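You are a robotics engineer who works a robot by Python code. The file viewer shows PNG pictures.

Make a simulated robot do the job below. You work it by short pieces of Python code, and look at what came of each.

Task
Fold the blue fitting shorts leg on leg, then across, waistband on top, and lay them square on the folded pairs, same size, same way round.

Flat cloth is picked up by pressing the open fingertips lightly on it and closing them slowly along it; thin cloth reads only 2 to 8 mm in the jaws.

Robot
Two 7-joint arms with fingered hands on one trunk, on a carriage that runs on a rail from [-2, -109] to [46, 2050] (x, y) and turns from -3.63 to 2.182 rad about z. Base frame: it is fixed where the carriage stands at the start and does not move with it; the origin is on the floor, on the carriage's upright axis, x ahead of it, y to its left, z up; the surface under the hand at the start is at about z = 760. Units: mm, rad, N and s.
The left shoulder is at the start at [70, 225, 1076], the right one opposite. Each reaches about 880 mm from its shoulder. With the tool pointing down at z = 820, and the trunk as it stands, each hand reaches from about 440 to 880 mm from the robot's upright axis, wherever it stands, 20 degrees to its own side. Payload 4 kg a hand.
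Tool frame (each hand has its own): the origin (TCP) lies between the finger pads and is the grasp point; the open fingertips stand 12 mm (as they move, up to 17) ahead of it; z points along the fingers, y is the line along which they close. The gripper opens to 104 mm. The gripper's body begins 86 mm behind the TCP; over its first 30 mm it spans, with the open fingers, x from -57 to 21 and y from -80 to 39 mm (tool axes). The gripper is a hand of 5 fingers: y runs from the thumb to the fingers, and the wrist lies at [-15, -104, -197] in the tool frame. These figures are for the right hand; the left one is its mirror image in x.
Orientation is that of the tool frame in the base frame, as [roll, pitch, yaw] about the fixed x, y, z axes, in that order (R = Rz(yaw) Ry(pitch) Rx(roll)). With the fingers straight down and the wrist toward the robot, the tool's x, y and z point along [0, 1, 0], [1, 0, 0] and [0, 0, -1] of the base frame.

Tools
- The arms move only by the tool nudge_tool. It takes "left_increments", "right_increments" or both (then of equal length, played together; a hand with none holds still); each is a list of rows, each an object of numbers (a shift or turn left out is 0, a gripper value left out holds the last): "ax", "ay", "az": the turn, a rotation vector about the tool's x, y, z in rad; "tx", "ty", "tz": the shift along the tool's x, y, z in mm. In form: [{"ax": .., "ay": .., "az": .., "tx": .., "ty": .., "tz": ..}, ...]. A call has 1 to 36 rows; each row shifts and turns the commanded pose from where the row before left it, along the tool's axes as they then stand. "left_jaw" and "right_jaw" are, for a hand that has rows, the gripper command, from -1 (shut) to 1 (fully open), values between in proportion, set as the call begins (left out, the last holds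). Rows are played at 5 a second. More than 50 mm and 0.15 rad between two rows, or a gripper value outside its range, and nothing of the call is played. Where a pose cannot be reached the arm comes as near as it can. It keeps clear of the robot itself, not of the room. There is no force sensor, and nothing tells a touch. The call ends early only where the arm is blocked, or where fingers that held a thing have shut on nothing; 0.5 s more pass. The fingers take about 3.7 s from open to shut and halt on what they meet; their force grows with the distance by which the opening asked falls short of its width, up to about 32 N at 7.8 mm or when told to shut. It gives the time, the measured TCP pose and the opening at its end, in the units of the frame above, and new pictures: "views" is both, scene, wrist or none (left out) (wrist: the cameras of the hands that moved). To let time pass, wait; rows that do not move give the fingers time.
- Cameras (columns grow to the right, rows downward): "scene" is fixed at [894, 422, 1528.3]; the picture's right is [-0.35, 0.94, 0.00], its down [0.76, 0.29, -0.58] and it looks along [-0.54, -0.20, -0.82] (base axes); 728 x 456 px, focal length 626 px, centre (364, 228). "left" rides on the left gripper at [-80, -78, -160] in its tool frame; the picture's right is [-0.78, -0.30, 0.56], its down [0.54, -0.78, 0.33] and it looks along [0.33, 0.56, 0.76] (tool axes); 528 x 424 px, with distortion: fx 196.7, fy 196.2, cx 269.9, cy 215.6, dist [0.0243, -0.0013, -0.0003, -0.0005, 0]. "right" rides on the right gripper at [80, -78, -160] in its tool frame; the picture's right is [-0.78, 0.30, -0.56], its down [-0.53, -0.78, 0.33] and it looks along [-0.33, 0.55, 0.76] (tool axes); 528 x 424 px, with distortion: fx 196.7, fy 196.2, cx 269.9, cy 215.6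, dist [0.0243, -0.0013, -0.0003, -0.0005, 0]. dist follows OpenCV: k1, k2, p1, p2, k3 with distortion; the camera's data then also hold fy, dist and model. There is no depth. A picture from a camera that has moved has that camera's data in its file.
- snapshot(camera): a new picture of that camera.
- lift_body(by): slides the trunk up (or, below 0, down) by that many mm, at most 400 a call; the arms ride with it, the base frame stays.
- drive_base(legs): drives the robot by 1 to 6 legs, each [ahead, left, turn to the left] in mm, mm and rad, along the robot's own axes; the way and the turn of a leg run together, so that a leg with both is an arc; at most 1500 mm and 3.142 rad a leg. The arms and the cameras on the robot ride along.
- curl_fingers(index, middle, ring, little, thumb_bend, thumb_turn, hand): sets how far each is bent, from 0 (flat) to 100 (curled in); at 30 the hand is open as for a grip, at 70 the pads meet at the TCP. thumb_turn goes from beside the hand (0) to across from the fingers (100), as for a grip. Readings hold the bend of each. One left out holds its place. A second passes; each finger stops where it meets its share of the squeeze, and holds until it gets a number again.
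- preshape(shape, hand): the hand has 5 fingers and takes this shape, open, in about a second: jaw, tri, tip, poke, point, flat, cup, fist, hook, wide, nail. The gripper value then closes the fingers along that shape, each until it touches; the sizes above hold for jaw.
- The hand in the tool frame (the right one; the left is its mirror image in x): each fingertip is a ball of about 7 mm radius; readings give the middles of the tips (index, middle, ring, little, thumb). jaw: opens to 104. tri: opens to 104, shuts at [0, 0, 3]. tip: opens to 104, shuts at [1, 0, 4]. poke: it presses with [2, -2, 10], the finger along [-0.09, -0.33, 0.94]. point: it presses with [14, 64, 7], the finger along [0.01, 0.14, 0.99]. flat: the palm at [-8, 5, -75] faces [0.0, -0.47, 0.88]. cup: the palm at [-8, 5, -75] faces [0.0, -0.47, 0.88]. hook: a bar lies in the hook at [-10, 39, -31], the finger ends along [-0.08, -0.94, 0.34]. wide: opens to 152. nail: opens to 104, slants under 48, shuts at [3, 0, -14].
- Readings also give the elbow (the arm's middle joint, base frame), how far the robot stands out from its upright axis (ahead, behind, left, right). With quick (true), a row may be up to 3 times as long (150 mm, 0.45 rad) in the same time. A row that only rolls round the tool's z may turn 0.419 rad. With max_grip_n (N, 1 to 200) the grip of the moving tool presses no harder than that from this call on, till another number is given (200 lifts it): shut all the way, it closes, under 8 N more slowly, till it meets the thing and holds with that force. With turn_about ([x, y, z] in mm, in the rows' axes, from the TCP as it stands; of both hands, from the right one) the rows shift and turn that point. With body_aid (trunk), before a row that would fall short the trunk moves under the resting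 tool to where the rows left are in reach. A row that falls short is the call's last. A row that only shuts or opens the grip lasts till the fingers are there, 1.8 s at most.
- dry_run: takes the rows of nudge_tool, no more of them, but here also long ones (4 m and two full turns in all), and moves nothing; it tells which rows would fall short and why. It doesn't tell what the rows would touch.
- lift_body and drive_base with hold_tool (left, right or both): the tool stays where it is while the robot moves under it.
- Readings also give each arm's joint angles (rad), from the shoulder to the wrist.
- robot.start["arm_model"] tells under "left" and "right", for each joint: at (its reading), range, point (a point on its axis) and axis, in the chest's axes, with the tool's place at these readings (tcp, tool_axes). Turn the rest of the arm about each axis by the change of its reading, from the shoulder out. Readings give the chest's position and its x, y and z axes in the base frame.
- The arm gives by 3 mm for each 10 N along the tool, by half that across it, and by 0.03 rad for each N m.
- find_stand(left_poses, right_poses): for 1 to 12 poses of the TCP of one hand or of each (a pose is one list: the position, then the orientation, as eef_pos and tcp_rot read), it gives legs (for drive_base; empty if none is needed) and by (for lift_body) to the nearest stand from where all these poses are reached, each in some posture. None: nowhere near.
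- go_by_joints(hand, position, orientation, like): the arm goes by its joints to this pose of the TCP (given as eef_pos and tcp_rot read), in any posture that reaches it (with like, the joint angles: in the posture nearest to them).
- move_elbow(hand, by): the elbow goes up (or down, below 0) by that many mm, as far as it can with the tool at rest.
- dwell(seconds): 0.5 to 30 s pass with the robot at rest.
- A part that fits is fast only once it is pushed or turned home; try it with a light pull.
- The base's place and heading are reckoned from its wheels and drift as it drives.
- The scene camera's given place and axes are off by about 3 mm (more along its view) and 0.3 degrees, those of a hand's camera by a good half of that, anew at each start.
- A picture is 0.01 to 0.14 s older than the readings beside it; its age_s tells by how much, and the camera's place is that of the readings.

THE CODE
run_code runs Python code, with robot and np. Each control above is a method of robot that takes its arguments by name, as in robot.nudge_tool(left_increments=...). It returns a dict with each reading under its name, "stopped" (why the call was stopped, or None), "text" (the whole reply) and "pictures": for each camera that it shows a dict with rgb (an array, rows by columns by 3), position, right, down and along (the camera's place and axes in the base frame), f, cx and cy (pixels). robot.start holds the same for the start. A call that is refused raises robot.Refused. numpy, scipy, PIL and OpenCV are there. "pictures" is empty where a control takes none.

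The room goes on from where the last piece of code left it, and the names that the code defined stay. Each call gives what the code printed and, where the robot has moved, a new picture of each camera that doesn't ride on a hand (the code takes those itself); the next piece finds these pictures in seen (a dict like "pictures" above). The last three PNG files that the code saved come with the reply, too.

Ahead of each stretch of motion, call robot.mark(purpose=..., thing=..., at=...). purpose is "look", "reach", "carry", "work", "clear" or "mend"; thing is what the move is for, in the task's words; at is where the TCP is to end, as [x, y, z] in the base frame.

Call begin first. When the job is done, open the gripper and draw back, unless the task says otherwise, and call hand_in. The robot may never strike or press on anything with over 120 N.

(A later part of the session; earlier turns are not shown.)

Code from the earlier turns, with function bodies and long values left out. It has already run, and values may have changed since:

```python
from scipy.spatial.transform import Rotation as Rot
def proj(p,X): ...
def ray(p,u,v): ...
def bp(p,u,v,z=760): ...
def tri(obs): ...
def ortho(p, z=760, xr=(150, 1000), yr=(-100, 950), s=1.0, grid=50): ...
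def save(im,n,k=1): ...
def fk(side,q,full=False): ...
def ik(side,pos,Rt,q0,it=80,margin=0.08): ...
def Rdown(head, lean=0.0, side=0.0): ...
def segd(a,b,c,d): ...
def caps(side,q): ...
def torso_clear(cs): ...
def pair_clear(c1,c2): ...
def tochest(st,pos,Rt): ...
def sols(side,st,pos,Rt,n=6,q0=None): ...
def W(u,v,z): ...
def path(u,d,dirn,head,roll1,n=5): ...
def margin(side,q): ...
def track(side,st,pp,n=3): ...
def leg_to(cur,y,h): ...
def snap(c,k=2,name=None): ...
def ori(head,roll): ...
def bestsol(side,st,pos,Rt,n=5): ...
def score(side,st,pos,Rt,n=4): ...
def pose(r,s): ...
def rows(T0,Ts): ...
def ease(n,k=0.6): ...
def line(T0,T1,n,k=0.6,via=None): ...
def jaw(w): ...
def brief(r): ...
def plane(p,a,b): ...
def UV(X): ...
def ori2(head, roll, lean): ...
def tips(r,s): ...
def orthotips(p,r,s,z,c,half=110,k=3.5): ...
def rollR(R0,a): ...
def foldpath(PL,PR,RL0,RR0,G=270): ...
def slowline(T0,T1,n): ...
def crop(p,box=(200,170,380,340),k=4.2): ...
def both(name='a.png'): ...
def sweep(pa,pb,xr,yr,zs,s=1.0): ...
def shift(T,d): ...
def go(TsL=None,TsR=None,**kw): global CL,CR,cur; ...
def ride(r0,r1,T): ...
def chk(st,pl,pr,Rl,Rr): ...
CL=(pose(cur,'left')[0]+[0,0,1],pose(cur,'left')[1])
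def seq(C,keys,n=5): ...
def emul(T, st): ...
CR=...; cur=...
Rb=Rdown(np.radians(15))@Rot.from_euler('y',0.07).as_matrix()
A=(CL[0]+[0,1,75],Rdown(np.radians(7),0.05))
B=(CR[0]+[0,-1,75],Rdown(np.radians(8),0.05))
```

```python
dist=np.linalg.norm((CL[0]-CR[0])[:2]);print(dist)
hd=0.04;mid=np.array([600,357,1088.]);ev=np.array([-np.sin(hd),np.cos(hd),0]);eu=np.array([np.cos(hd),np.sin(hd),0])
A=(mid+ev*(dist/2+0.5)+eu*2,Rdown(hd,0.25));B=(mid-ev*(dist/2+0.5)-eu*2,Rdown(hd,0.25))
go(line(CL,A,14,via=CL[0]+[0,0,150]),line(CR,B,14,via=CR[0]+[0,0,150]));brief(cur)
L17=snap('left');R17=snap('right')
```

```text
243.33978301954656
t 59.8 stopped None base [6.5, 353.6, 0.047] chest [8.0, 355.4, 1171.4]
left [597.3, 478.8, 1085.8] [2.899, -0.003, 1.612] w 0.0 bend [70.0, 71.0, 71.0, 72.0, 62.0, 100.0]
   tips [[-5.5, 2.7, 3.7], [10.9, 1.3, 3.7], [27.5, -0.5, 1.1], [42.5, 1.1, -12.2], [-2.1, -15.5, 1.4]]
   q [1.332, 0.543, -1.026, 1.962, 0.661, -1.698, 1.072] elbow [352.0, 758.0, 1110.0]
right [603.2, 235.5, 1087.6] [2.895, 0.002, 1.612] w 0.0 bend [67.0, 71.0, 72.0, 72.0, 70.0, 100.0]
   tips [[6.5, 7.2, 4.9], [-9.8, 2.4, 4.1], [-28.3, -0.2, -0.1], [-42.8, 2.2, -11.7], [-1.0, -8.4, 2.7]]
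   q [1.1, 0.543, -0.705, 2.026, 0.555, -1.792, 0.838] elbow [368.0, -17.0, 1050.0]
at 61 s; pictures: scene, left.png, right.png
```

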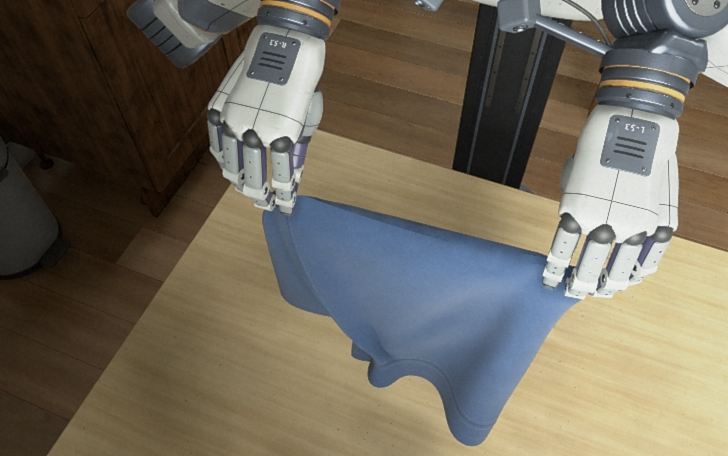

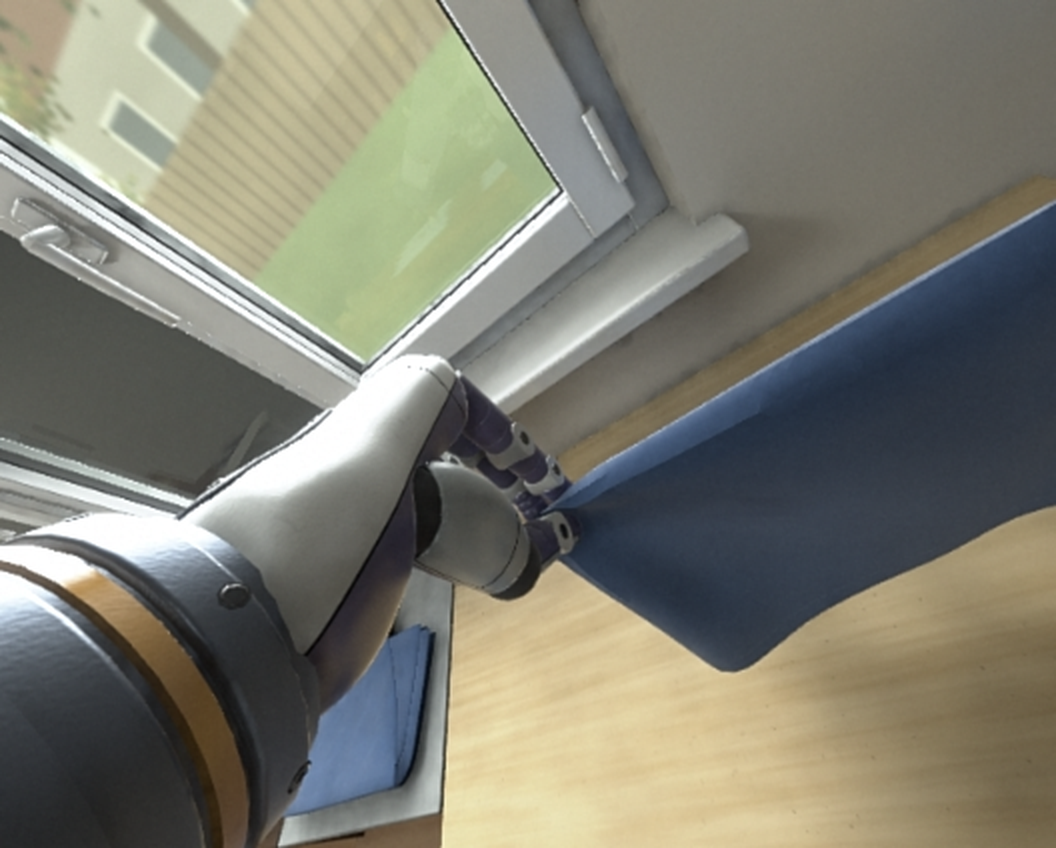

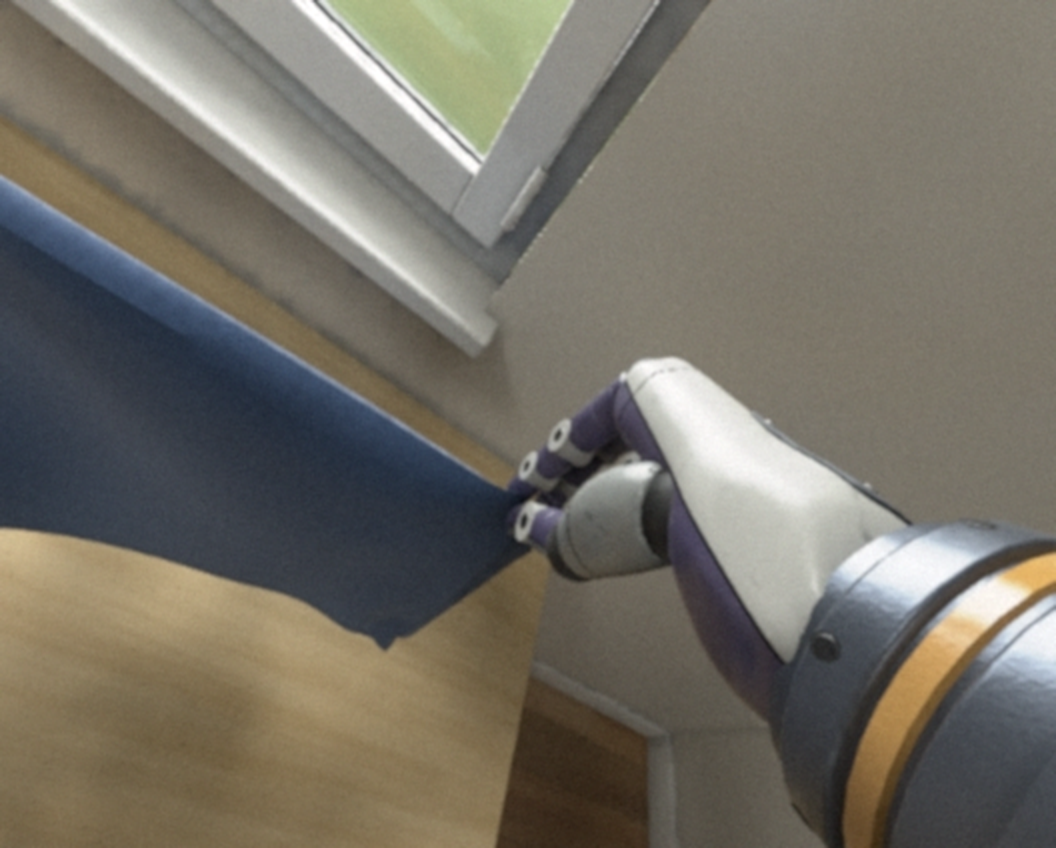

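```python
S17=snap('scene',0)
save(crop(S17,(240,170,610,456),3.6),'a.png')
for n,(u,v) in dict(seamtip=(470,445),waistcorner=(378,387),lowcorner=(353,355),hemouter=(288,303),bandmid=(425,378)).items():
    print(n,[bp(S17,u,v,z)[:2].round() for z in (820,850,890)])
print('hem in L',[bp(L17,735/2,671/2,z)[:2].round() for z in (880,900)],'hem in R',[bp(R17,387/2,650/2,z)[:2].round() for z in (880,900)])
print(proj(S17,tips(cur,'left')).round(),proj(S17,tips(cur,'right')).round())
```

```text
seamtip [array([661., 460.]), array([671., 458.]), array([684., 456.])]
waistcorner [array([635., 341.]), array([646., 345.]), array([660., 349.])]
lowcorner [array([607., 299.]), array([620., 304.]), array([636., 311.])]
hemouter [array([571., 196.]), array([584., 205.]), array([603., 218.])]
bandmid [array([604., 390.]), array([617., 391.]), array([633., 393.])]
hem in L [array([552., 477.]), array([548., 472.])] hem in R [array([581., 213.]), array([575., 219.])]
[[550. 287.]
 [570. 291.]
 [592. 293.]
 [617. 288.]
 [557. 271.]] [[287. 214.]
 [272. 205.]
 [254. 195.]
 [237. 182.]
 [286. 200.]]
at 62 s; pictures: a.png
```

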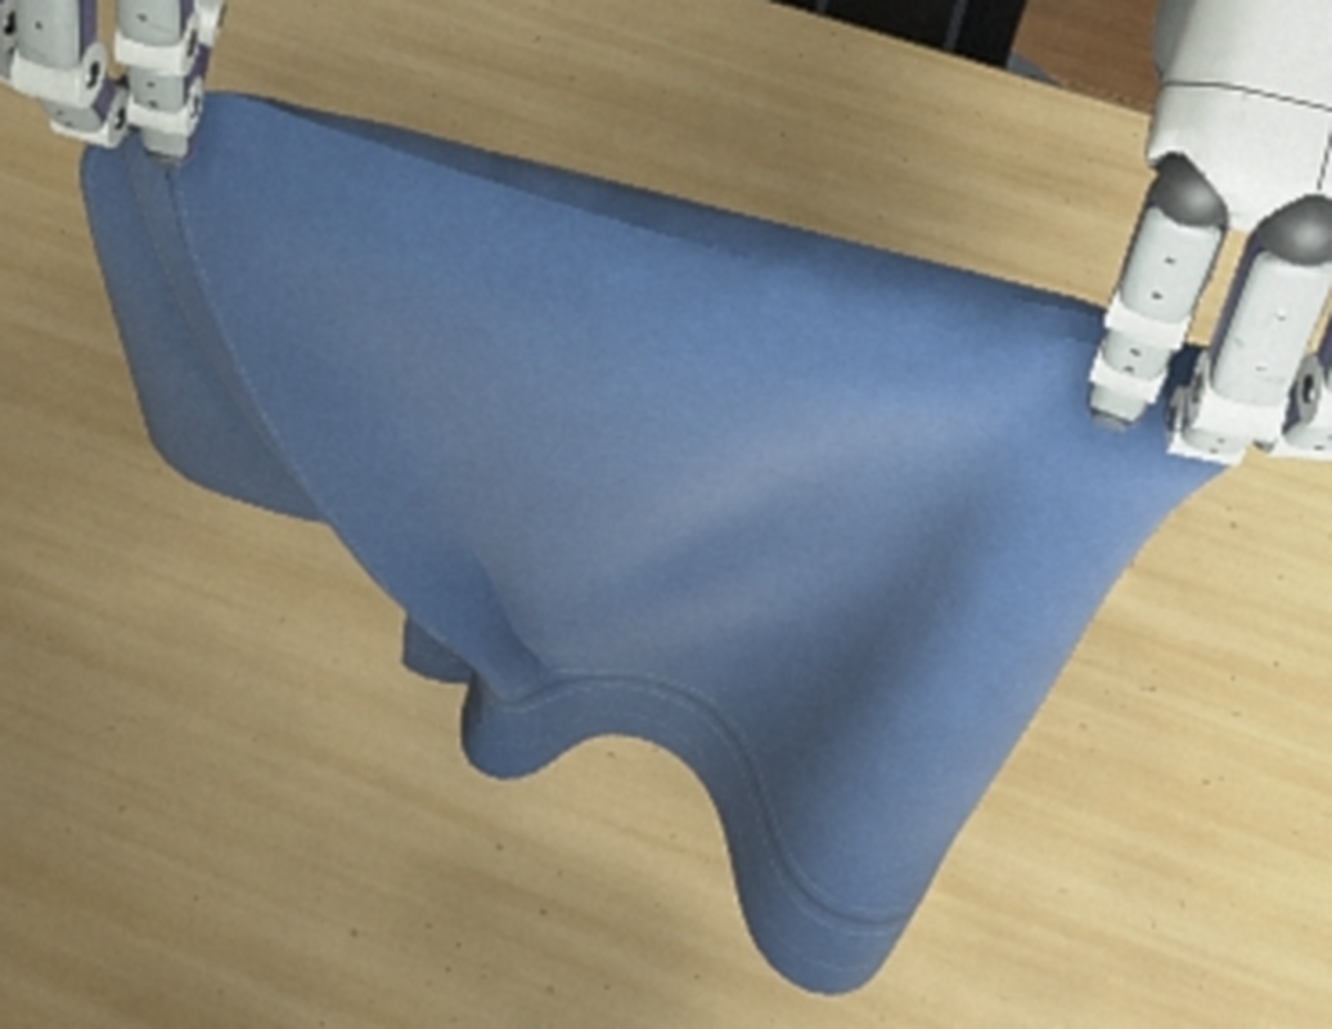

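```python
robot.mark(purpose='carry',thing='folded blue shorts onto the folded pairs',at=[575,985,820])
b=cur['robot x, y, heading']
cur=robot.drive_base(legs=[leg_to(b,1138,-0.015)]);brief(cur)
CL=(pose(cur,'left')[0]+[0,0,1.5],pose(cur,'left')[1]);CR=(pose(cur,'right')[0]+[0,0,1],pose(cur,'right')[1])
L18=snap('left');R18=snap('right')
save(np.hstack([ortho(L18,788,(450,950),(850,1350),1.5),ortho(R18,788,(450,950),(850,1350),1.5)]),'b.png')
```

```text
t 66.7 stopped None base [27.0, 1138.8, -0.022] chest [26.1, 1138.6, 1171.4]
left [622.2, 1222.1, 1086.1] [2.897, -0.003, 1.545] w 0.0 bend [70.0, 71.0, 71.0, 72.0, 62.0, 100.0]
   tips [[-5.5, 2.7, 3.7], [10.9, 1.3, 3.7], [27.5, -0.5, 1.1], [42.5, 1.1, -12.2], [-2.1, -15.5, 1.4]]
   q [1.332, 0.543, -1.026, 1.962, 0.661, -1.698, 1.072] elbow [397.0, 1518.0, 1110.0]
right [612.1, 978.9, 1087.6] [2.895, 0.002, 1.546] w 0.0 bend [67.0, 71.0, 72.0, 72.0, 70.0, 100.0]
   tips [[6.5, 7.2, 4.9], [-9.8, 2.4, 4.1], [-28.3, -0.2, -0.1], [-42.8, 2.2, -11.7], [-1.0, -8.4, 2.7]]
   q [1.1, 0.545, -0.703, 2.026, 0.557, -1.792, 0.838] elbow [360.0, 743.0, 1050.0]
at 68 s; pictures: scene, left.png, right.png, b.png
```

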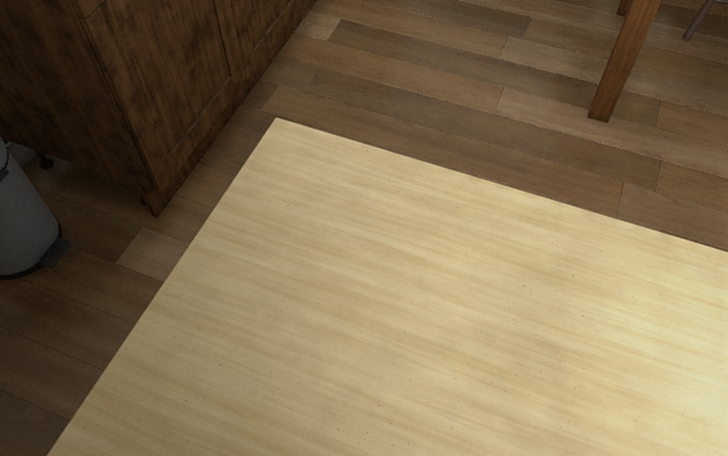

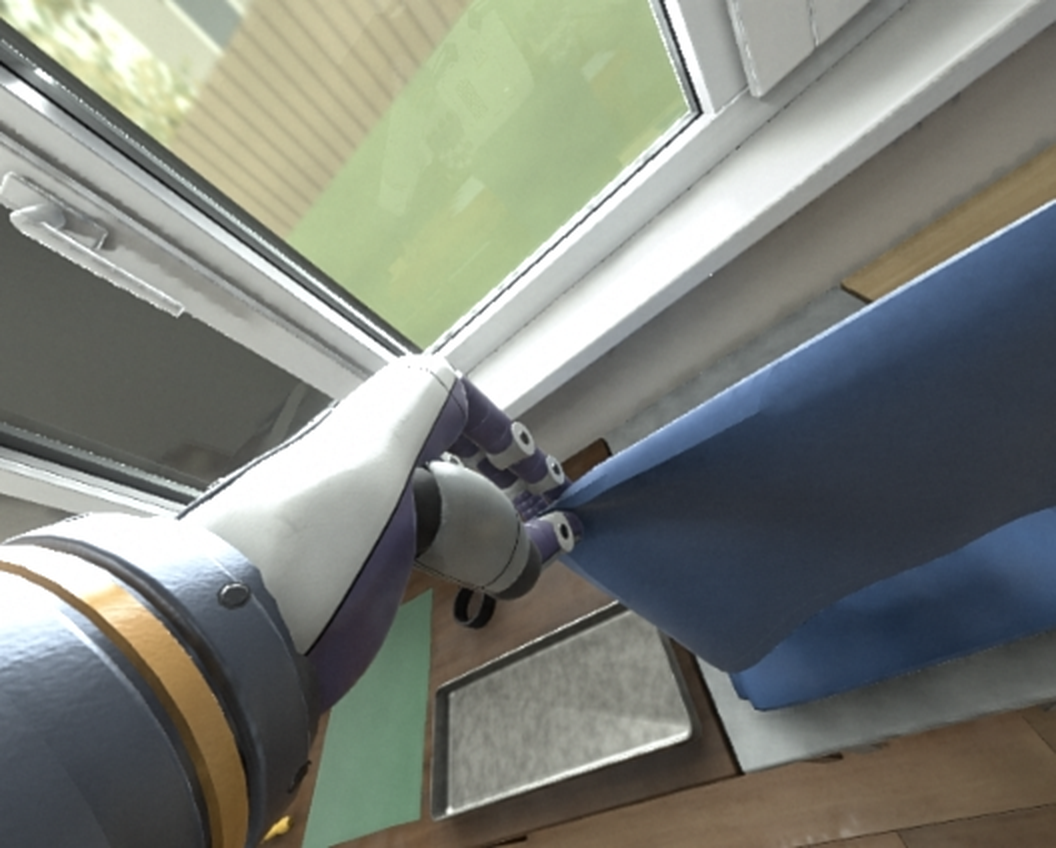

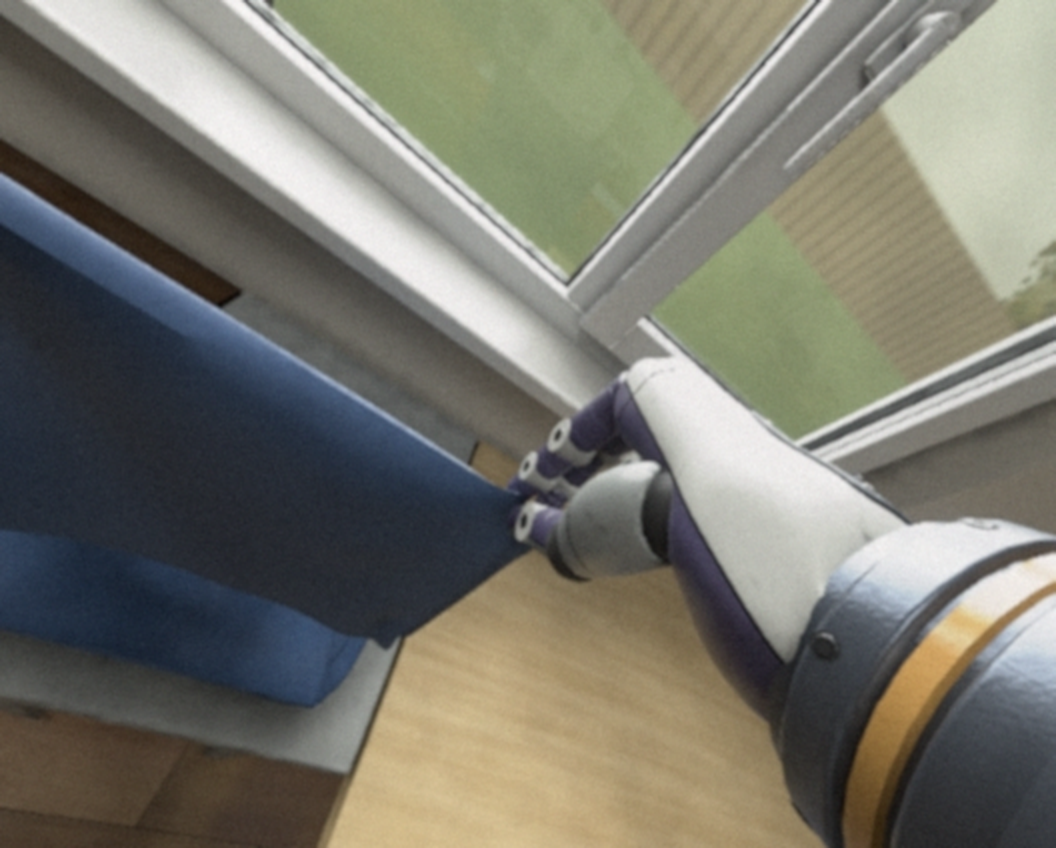

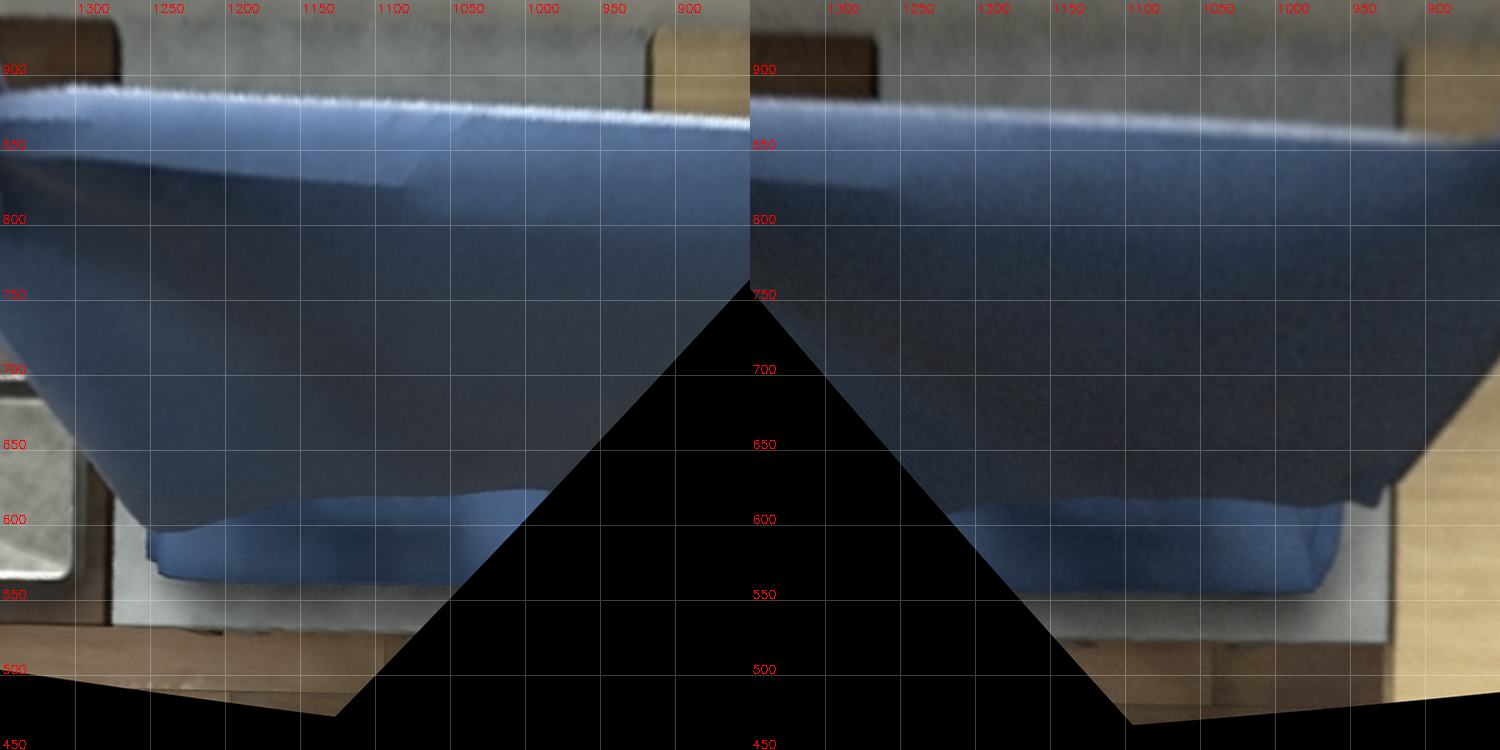

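```python
print('sash corner',tri([(L18,762/2,97/2),(R18,612/2,349/2)]),'glass corner',tri([(L18,697/2,113/2),(R18,567/2,285/2)]))
print('R handle tip',tri([(R18,787/2,167/2),(L17,180/2,322/2)]))
print('stack corners',bp(L18,757/2,711/2,785).round(),bp(R18,314/2,708/2,785).round(),bp(L18,736/2,695/2,772).round())
D=np.linalg.norm((CL[0]-CR[0])[:2]);hs=-0.022
def pair(x,z,lean,yc=1106.,h=hs,dx=2.5):
    ev=np.array([-np.sin(h),np.cos(h),0]);eu=np.array([np.cos(h),np.sin(h),0])
    m=np.array([x,yc+(x-575)*np.tan(h),z]);Rm=Rdown(h,lean)
    return (m+ev*D/2+eu*dx,Rm),(m-ev*D/2-eu*dx,Rm)
from scipy.interpolate import PchipInterpolator
def spline(keys,n):
    K=np.array(keys,float);s=np.r_[0,np.cumsum(np.linalg.norm(np.diff(K[:,:2],axis=0),axis=1))];s/=s[-1]
    return PchipInterpolator(s,K)(np.clip(ease(n,0.5),0,1))
P0=pair(835,1062,0.62)
keys=[(835,1062,0.62),(822,1015,0.68),(795,983,0.72),(720,955,0.75),(645,903,0.78),(600,858,0.8),(585,835,0.8)]
pp=[pair(*k) for k in spline(keys,18)]
pl=line(CL,P0[0],9)+[p[0] for p in pp];pr=line(CR,P0[1],9)+[p[1] for p in pp]
d=robot.dry_run(left_increments=rows(CL,pl),right_increments=rows(CR,pr));print(d['text'])
```

```text
sash corner (array([2607.53710592,  141.43423081,  306.20897863]), [array([-0.1, -0.4]), array([-0.2,  0.2])]) glass corner (array([1104.74037163,  931.54506466,  998.30667381]), [array([0.8, 1.4]), array([ 0.7, -1. ])])
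R handle tip (array([1000.20786983,  866.1881713 , 1268.47498122]), [array([-0.1,  0.1]), array([-0.1, -0. ])])
stack corners [ 566. 1244.  785.] [556. 971. 785.] [ 583. 1258.  772.]
every row is in reach
left fingertips at the last pose, as now bent (base frame): [[595.0, 1222.0, 833.0], [594.0, 1239.0, 832.0], [592.0, 1256.0, 833.0], [583.0, 1271.0, 843.0], [581.0, 1226.0, 822.0]]
right fingertips at the last pose, as now bent (base frame): [[588.0, 991.0, 836.0], [584.0, 975.0, 834.0], [579.0, 957.0, 834.0], [571.0, 942.0, 844.0], [576.0, 985.0, 826.0]]
at 68 s; pictures: scene
```

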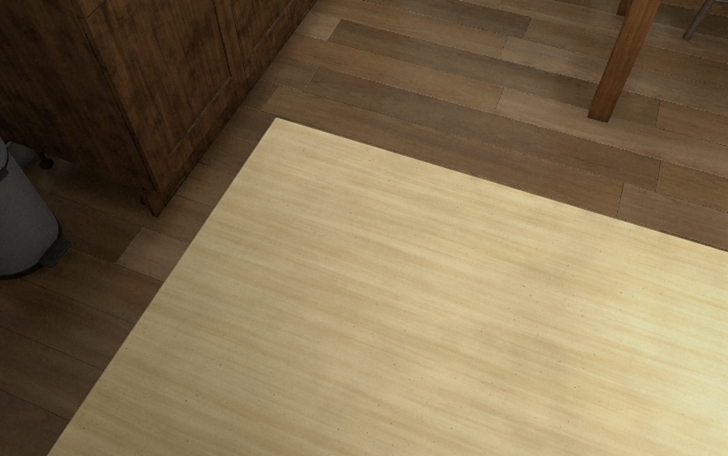

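```python
P0=pair(838,1080,0.65)
go(line(CL,P0[0],11,k=0.9),line(CR,P0[1],11,k=0.9));brief(cur)
L19=snap('left');R19=snap('right')
save(np.hstack([ortho(L19,788,(450,950),(850,1350),1.5),ortho(R19,788,(450,950),(850,1350),1.5)]),'b.png')
```

```text
t 70.3 stopped None base [27.0, 1138.8, -0.022] chest [26.2, 1139.0, 1171.9]
left [843.5, 1221.9, 1077.6] [2.496, -0.003, 1.55] w 0.0 bend [70.0, 71.0, 71.0, 72.0, 62.0, 100.0]
   tips [[-5.5, 2.7, 3.7], [10.9, 2.2, 5.6], [27.5, -0.5, 1.1], [42.5, 1.1, -12.2], [-1.7, -14.3, 1.8]]
   q [1.304, 0.353, -1.101, 1.272, 0.202, -0.969, 1.007] elbow [418.0, 1457.0, 1095.0]
right [833.0, 978.9, 1078.9] [2.496, 0.001, 1.547] w 0.0 bend [67.0, 71.0, 72.0, 72.0, 70.0, 100.0]
   tips [[6.5, 7.2, 4.9], [-9.8, 2.4, 4.1], [-28.3, -0.2, -0.1], [-42.8, 2.2, -11.7], [-1.0, -8.4, 2.7]]
   q [1.136, 0.363, -0.801, 1.344, 0.157, -0.981, 0.766] elbow [388.0, 800.0, 1049.0]
at 71 s; pictures: scene, left.png, right.png, b.png
```

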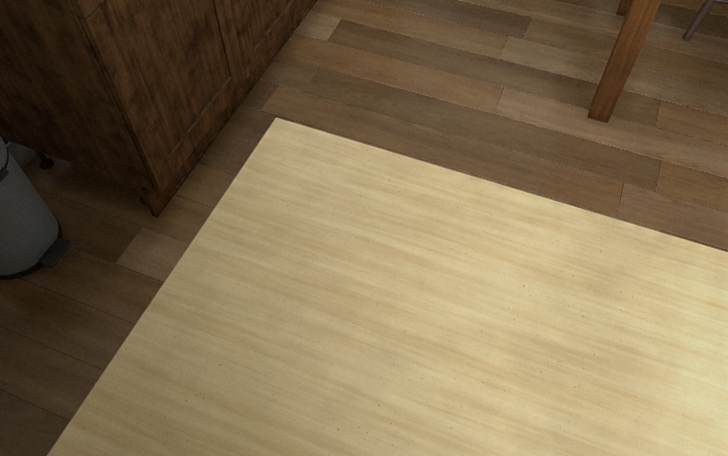

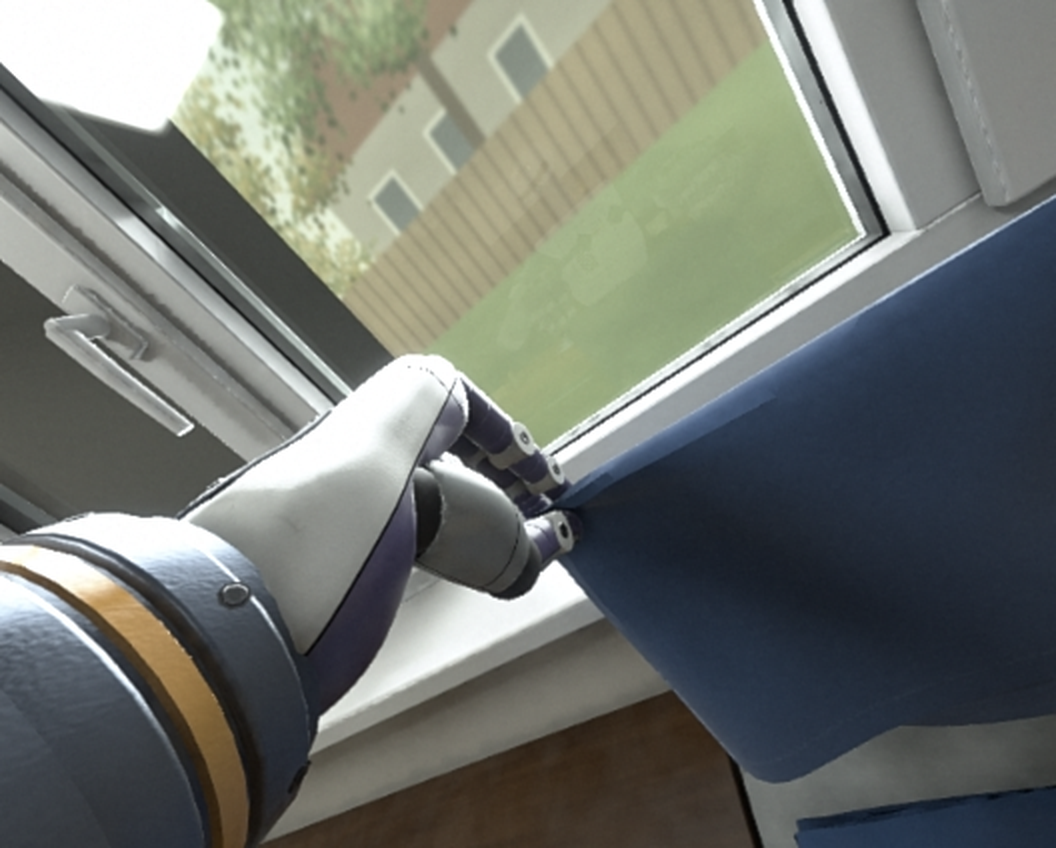

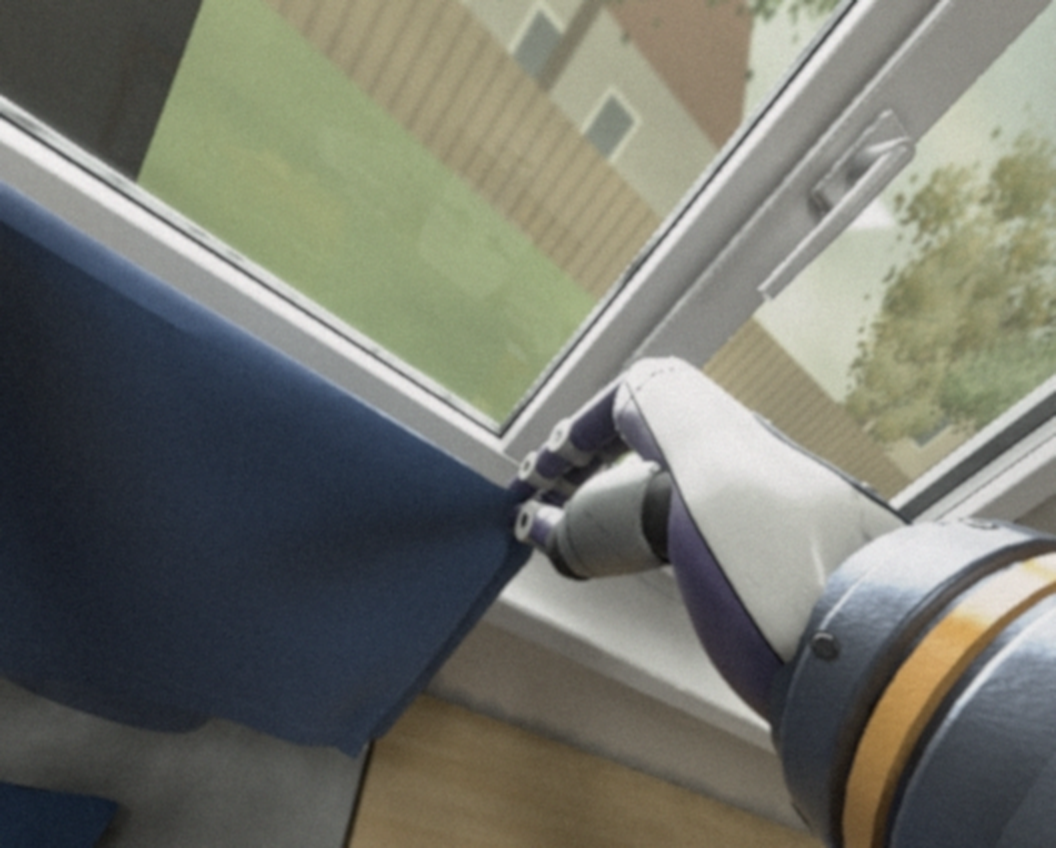

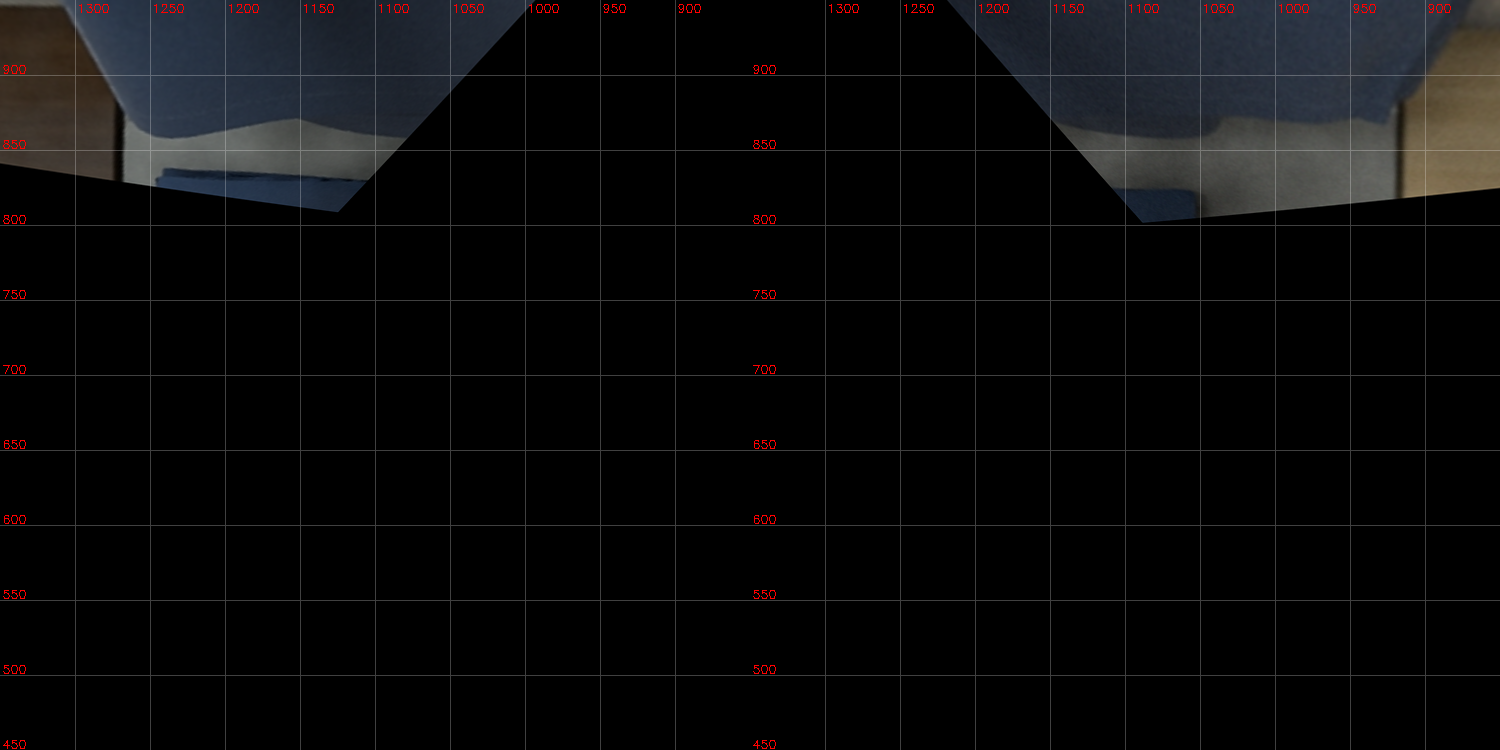

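```python
hs=-0.033
keys=[(838,1080,0.65),(832,1025,0.7),(805,986,0.74),(755,966,0.76),(690,938,0.77)]
pp=[pair(*k,h=hs,yc=1107) for k in spline(keys,14)]
go([p[0] for p in pp],[p[1] for p in pp]);brief(cur)
L20=snap('left');R20=snap('right')
save(np.hstack([ortho(L20,790,(550,900),(880,1330),1.6),ortho(R20,790,(550,900),(880,1330),1.6)]),'b.png')
```

```text
t 76.5 stopped None base [27.0, 1138.8, -0.022] chest [25.9, 1139.0, 1171.2]
left [696.3, 1224.6, 936.4] [2.372, -0.002, 1.537] w 0.0 bend [70.0, 71.0, 71.0, 72.0, 62.0, 100.0]
   tips [[-5.5, 2.7, 3.7], [10.9, 2.2, 5.6], [27.5, -0.5, 1.1], [42.5, 1.1, -12.2], [-1.7, -14.3, 1.8]]
   q [0.853, 0.572, -1.173, 1.829, -0.351, -1.117, 1.37] elbow [331.0, 1527.0, 982.1]
right [683.1, 981.8, 937.1] [2.377, 0.001, 1.538] w 0.0 bend [66.0, 71.0, 72.0, 72.0, 70.0, 100.0]
   tips [[6.5, 7.2, 4.9], [-9.8, 2.4, 4.1], [-28.3, -0.2, -0.1], [-42.8, 2.2, -11.7], [-0.7, -6.8, 2.1]]
   q [0.567, 0.546, -0.796, 1.897, -0.363, -1.004, 1.101] elbow [260.0, 744.9, 927.0]
at 78 s; pictures: scene, left.png, right.png, b.png
```

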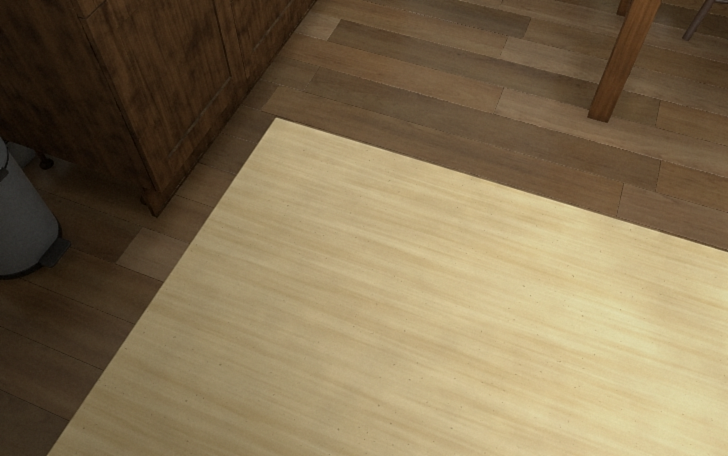

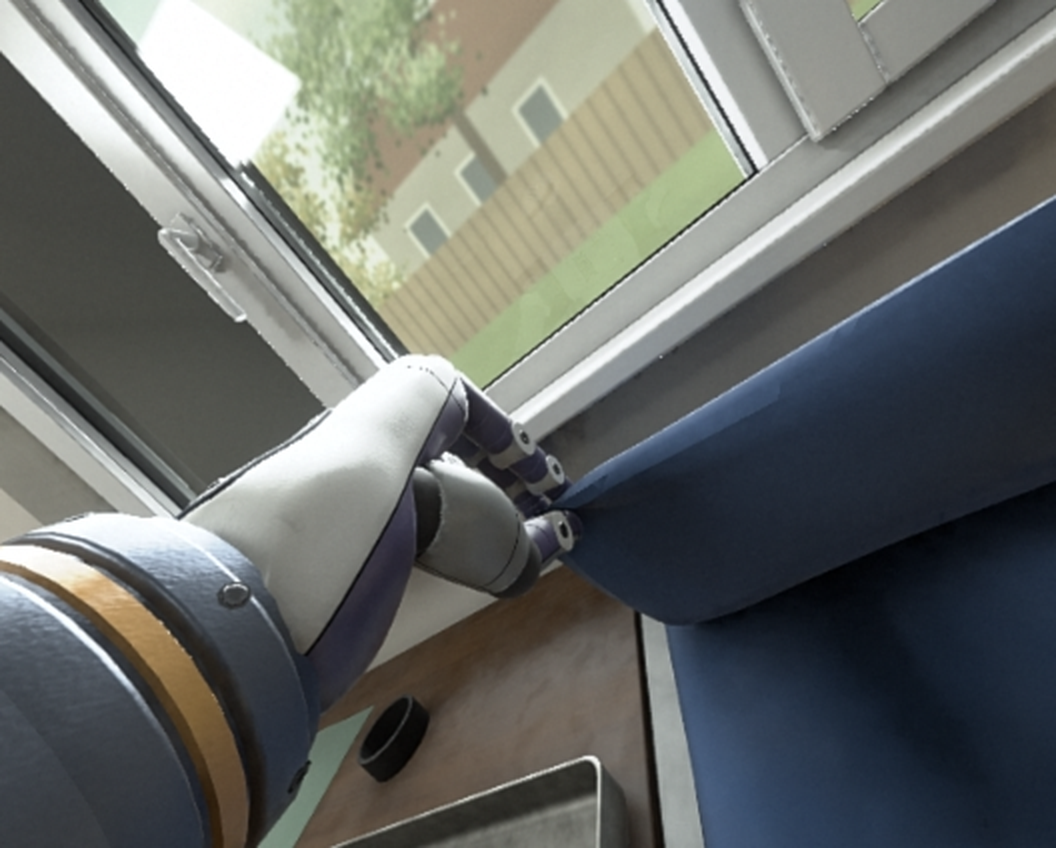

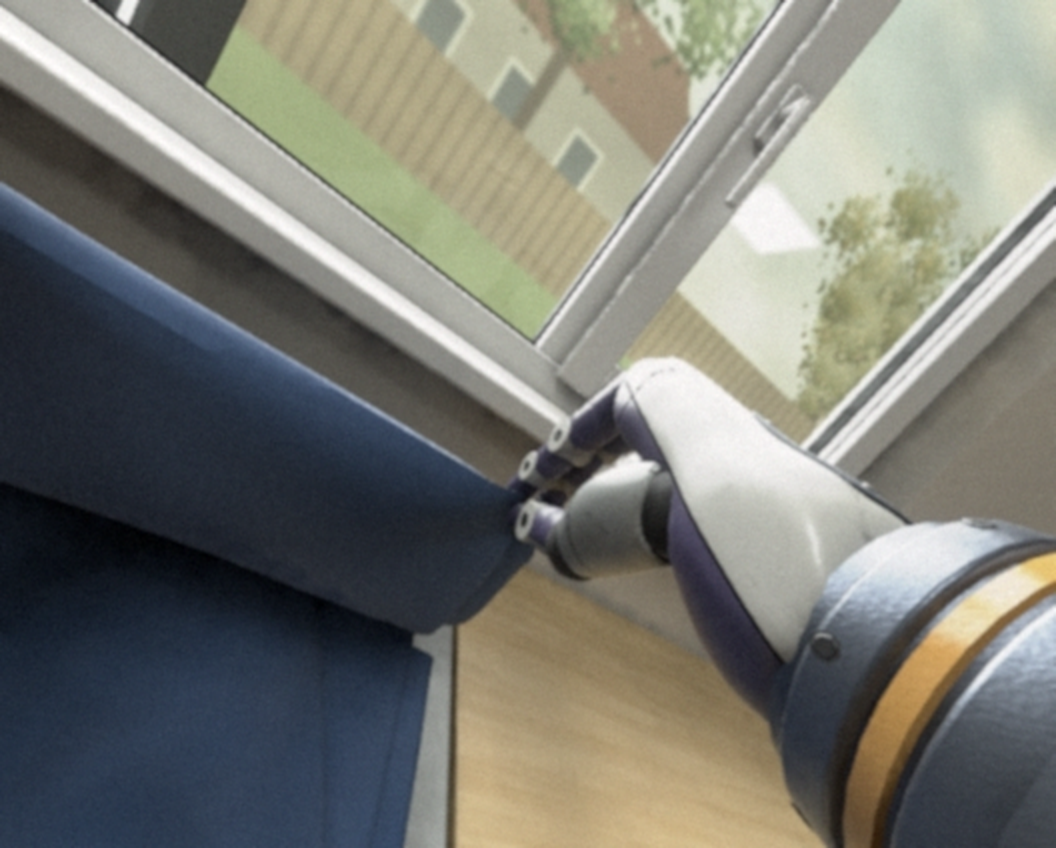

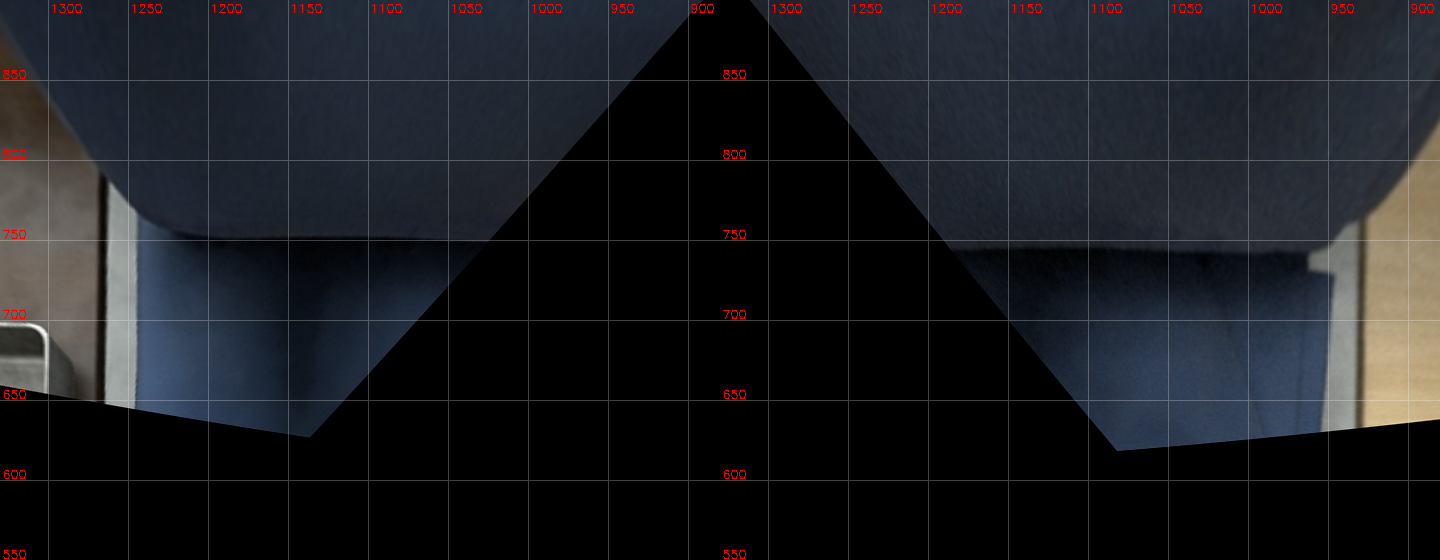

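```python
keys=[(690,938,0.77),(640,898,0.78),(603,858,0.8),(586,832,0.8)]
pp=[pair(*k,h=hs,yc=1107) for k in spline(keys,9)]
go([p[0] for p in pp],[p[1] for p in pp]);brief(cur)
L21=snap('left');R21=snap('right')
save(np.hstack([ortho(L21,800,(480,900),(880,1330),1.6),ortho(R21,800,(480,900),(880,1330),1.6)]),'b.png')
```

```text
t 81.2 stopped None base [27.1, 1138.8, -0.022] chest [25.8, 1139.0, 1170.9]
left [592.3, 1228.1, 829.9] [2.339, 0.001, 1.538] w 0.0 bend [70.0, 71.0, 71.0, 72.0, 62.0, 100.0]
   tips [[-5.5, 2.7, 3.7], [10.9, 2.2, 5.6], [27.5, -0.5, 1.1], [42.5, 1.1, -12.2], [-1.7, -14.3, 1.8]]
   q [0.548, 0.63, -1.279, 1.927, -0.766, -1.182, 1.6] elbow [257.0, 1545.0, 930.0]
right [578.8, 985.5, 830.7] [2.342, 0.004, 1.539] w 0.0 bend [66.0, 71.0, 72.0, 72.0, 70.0, 100.0]
   tips [[6.5, 7.2, 4.9], [-9.8, 2.4, 4.1], [-28.3, -0.2, -0.1], [-42.8, 2.2, -11.7], [-0.7, -6.8, 2.1]]
   q [0.195, 0.597, -0.846, 1.986, -0.831, -0.951, 1.395] elbow [157.0, 733.0, 889.0]
at 81 s; pictures: scene, left.png, right.png, b.png
```

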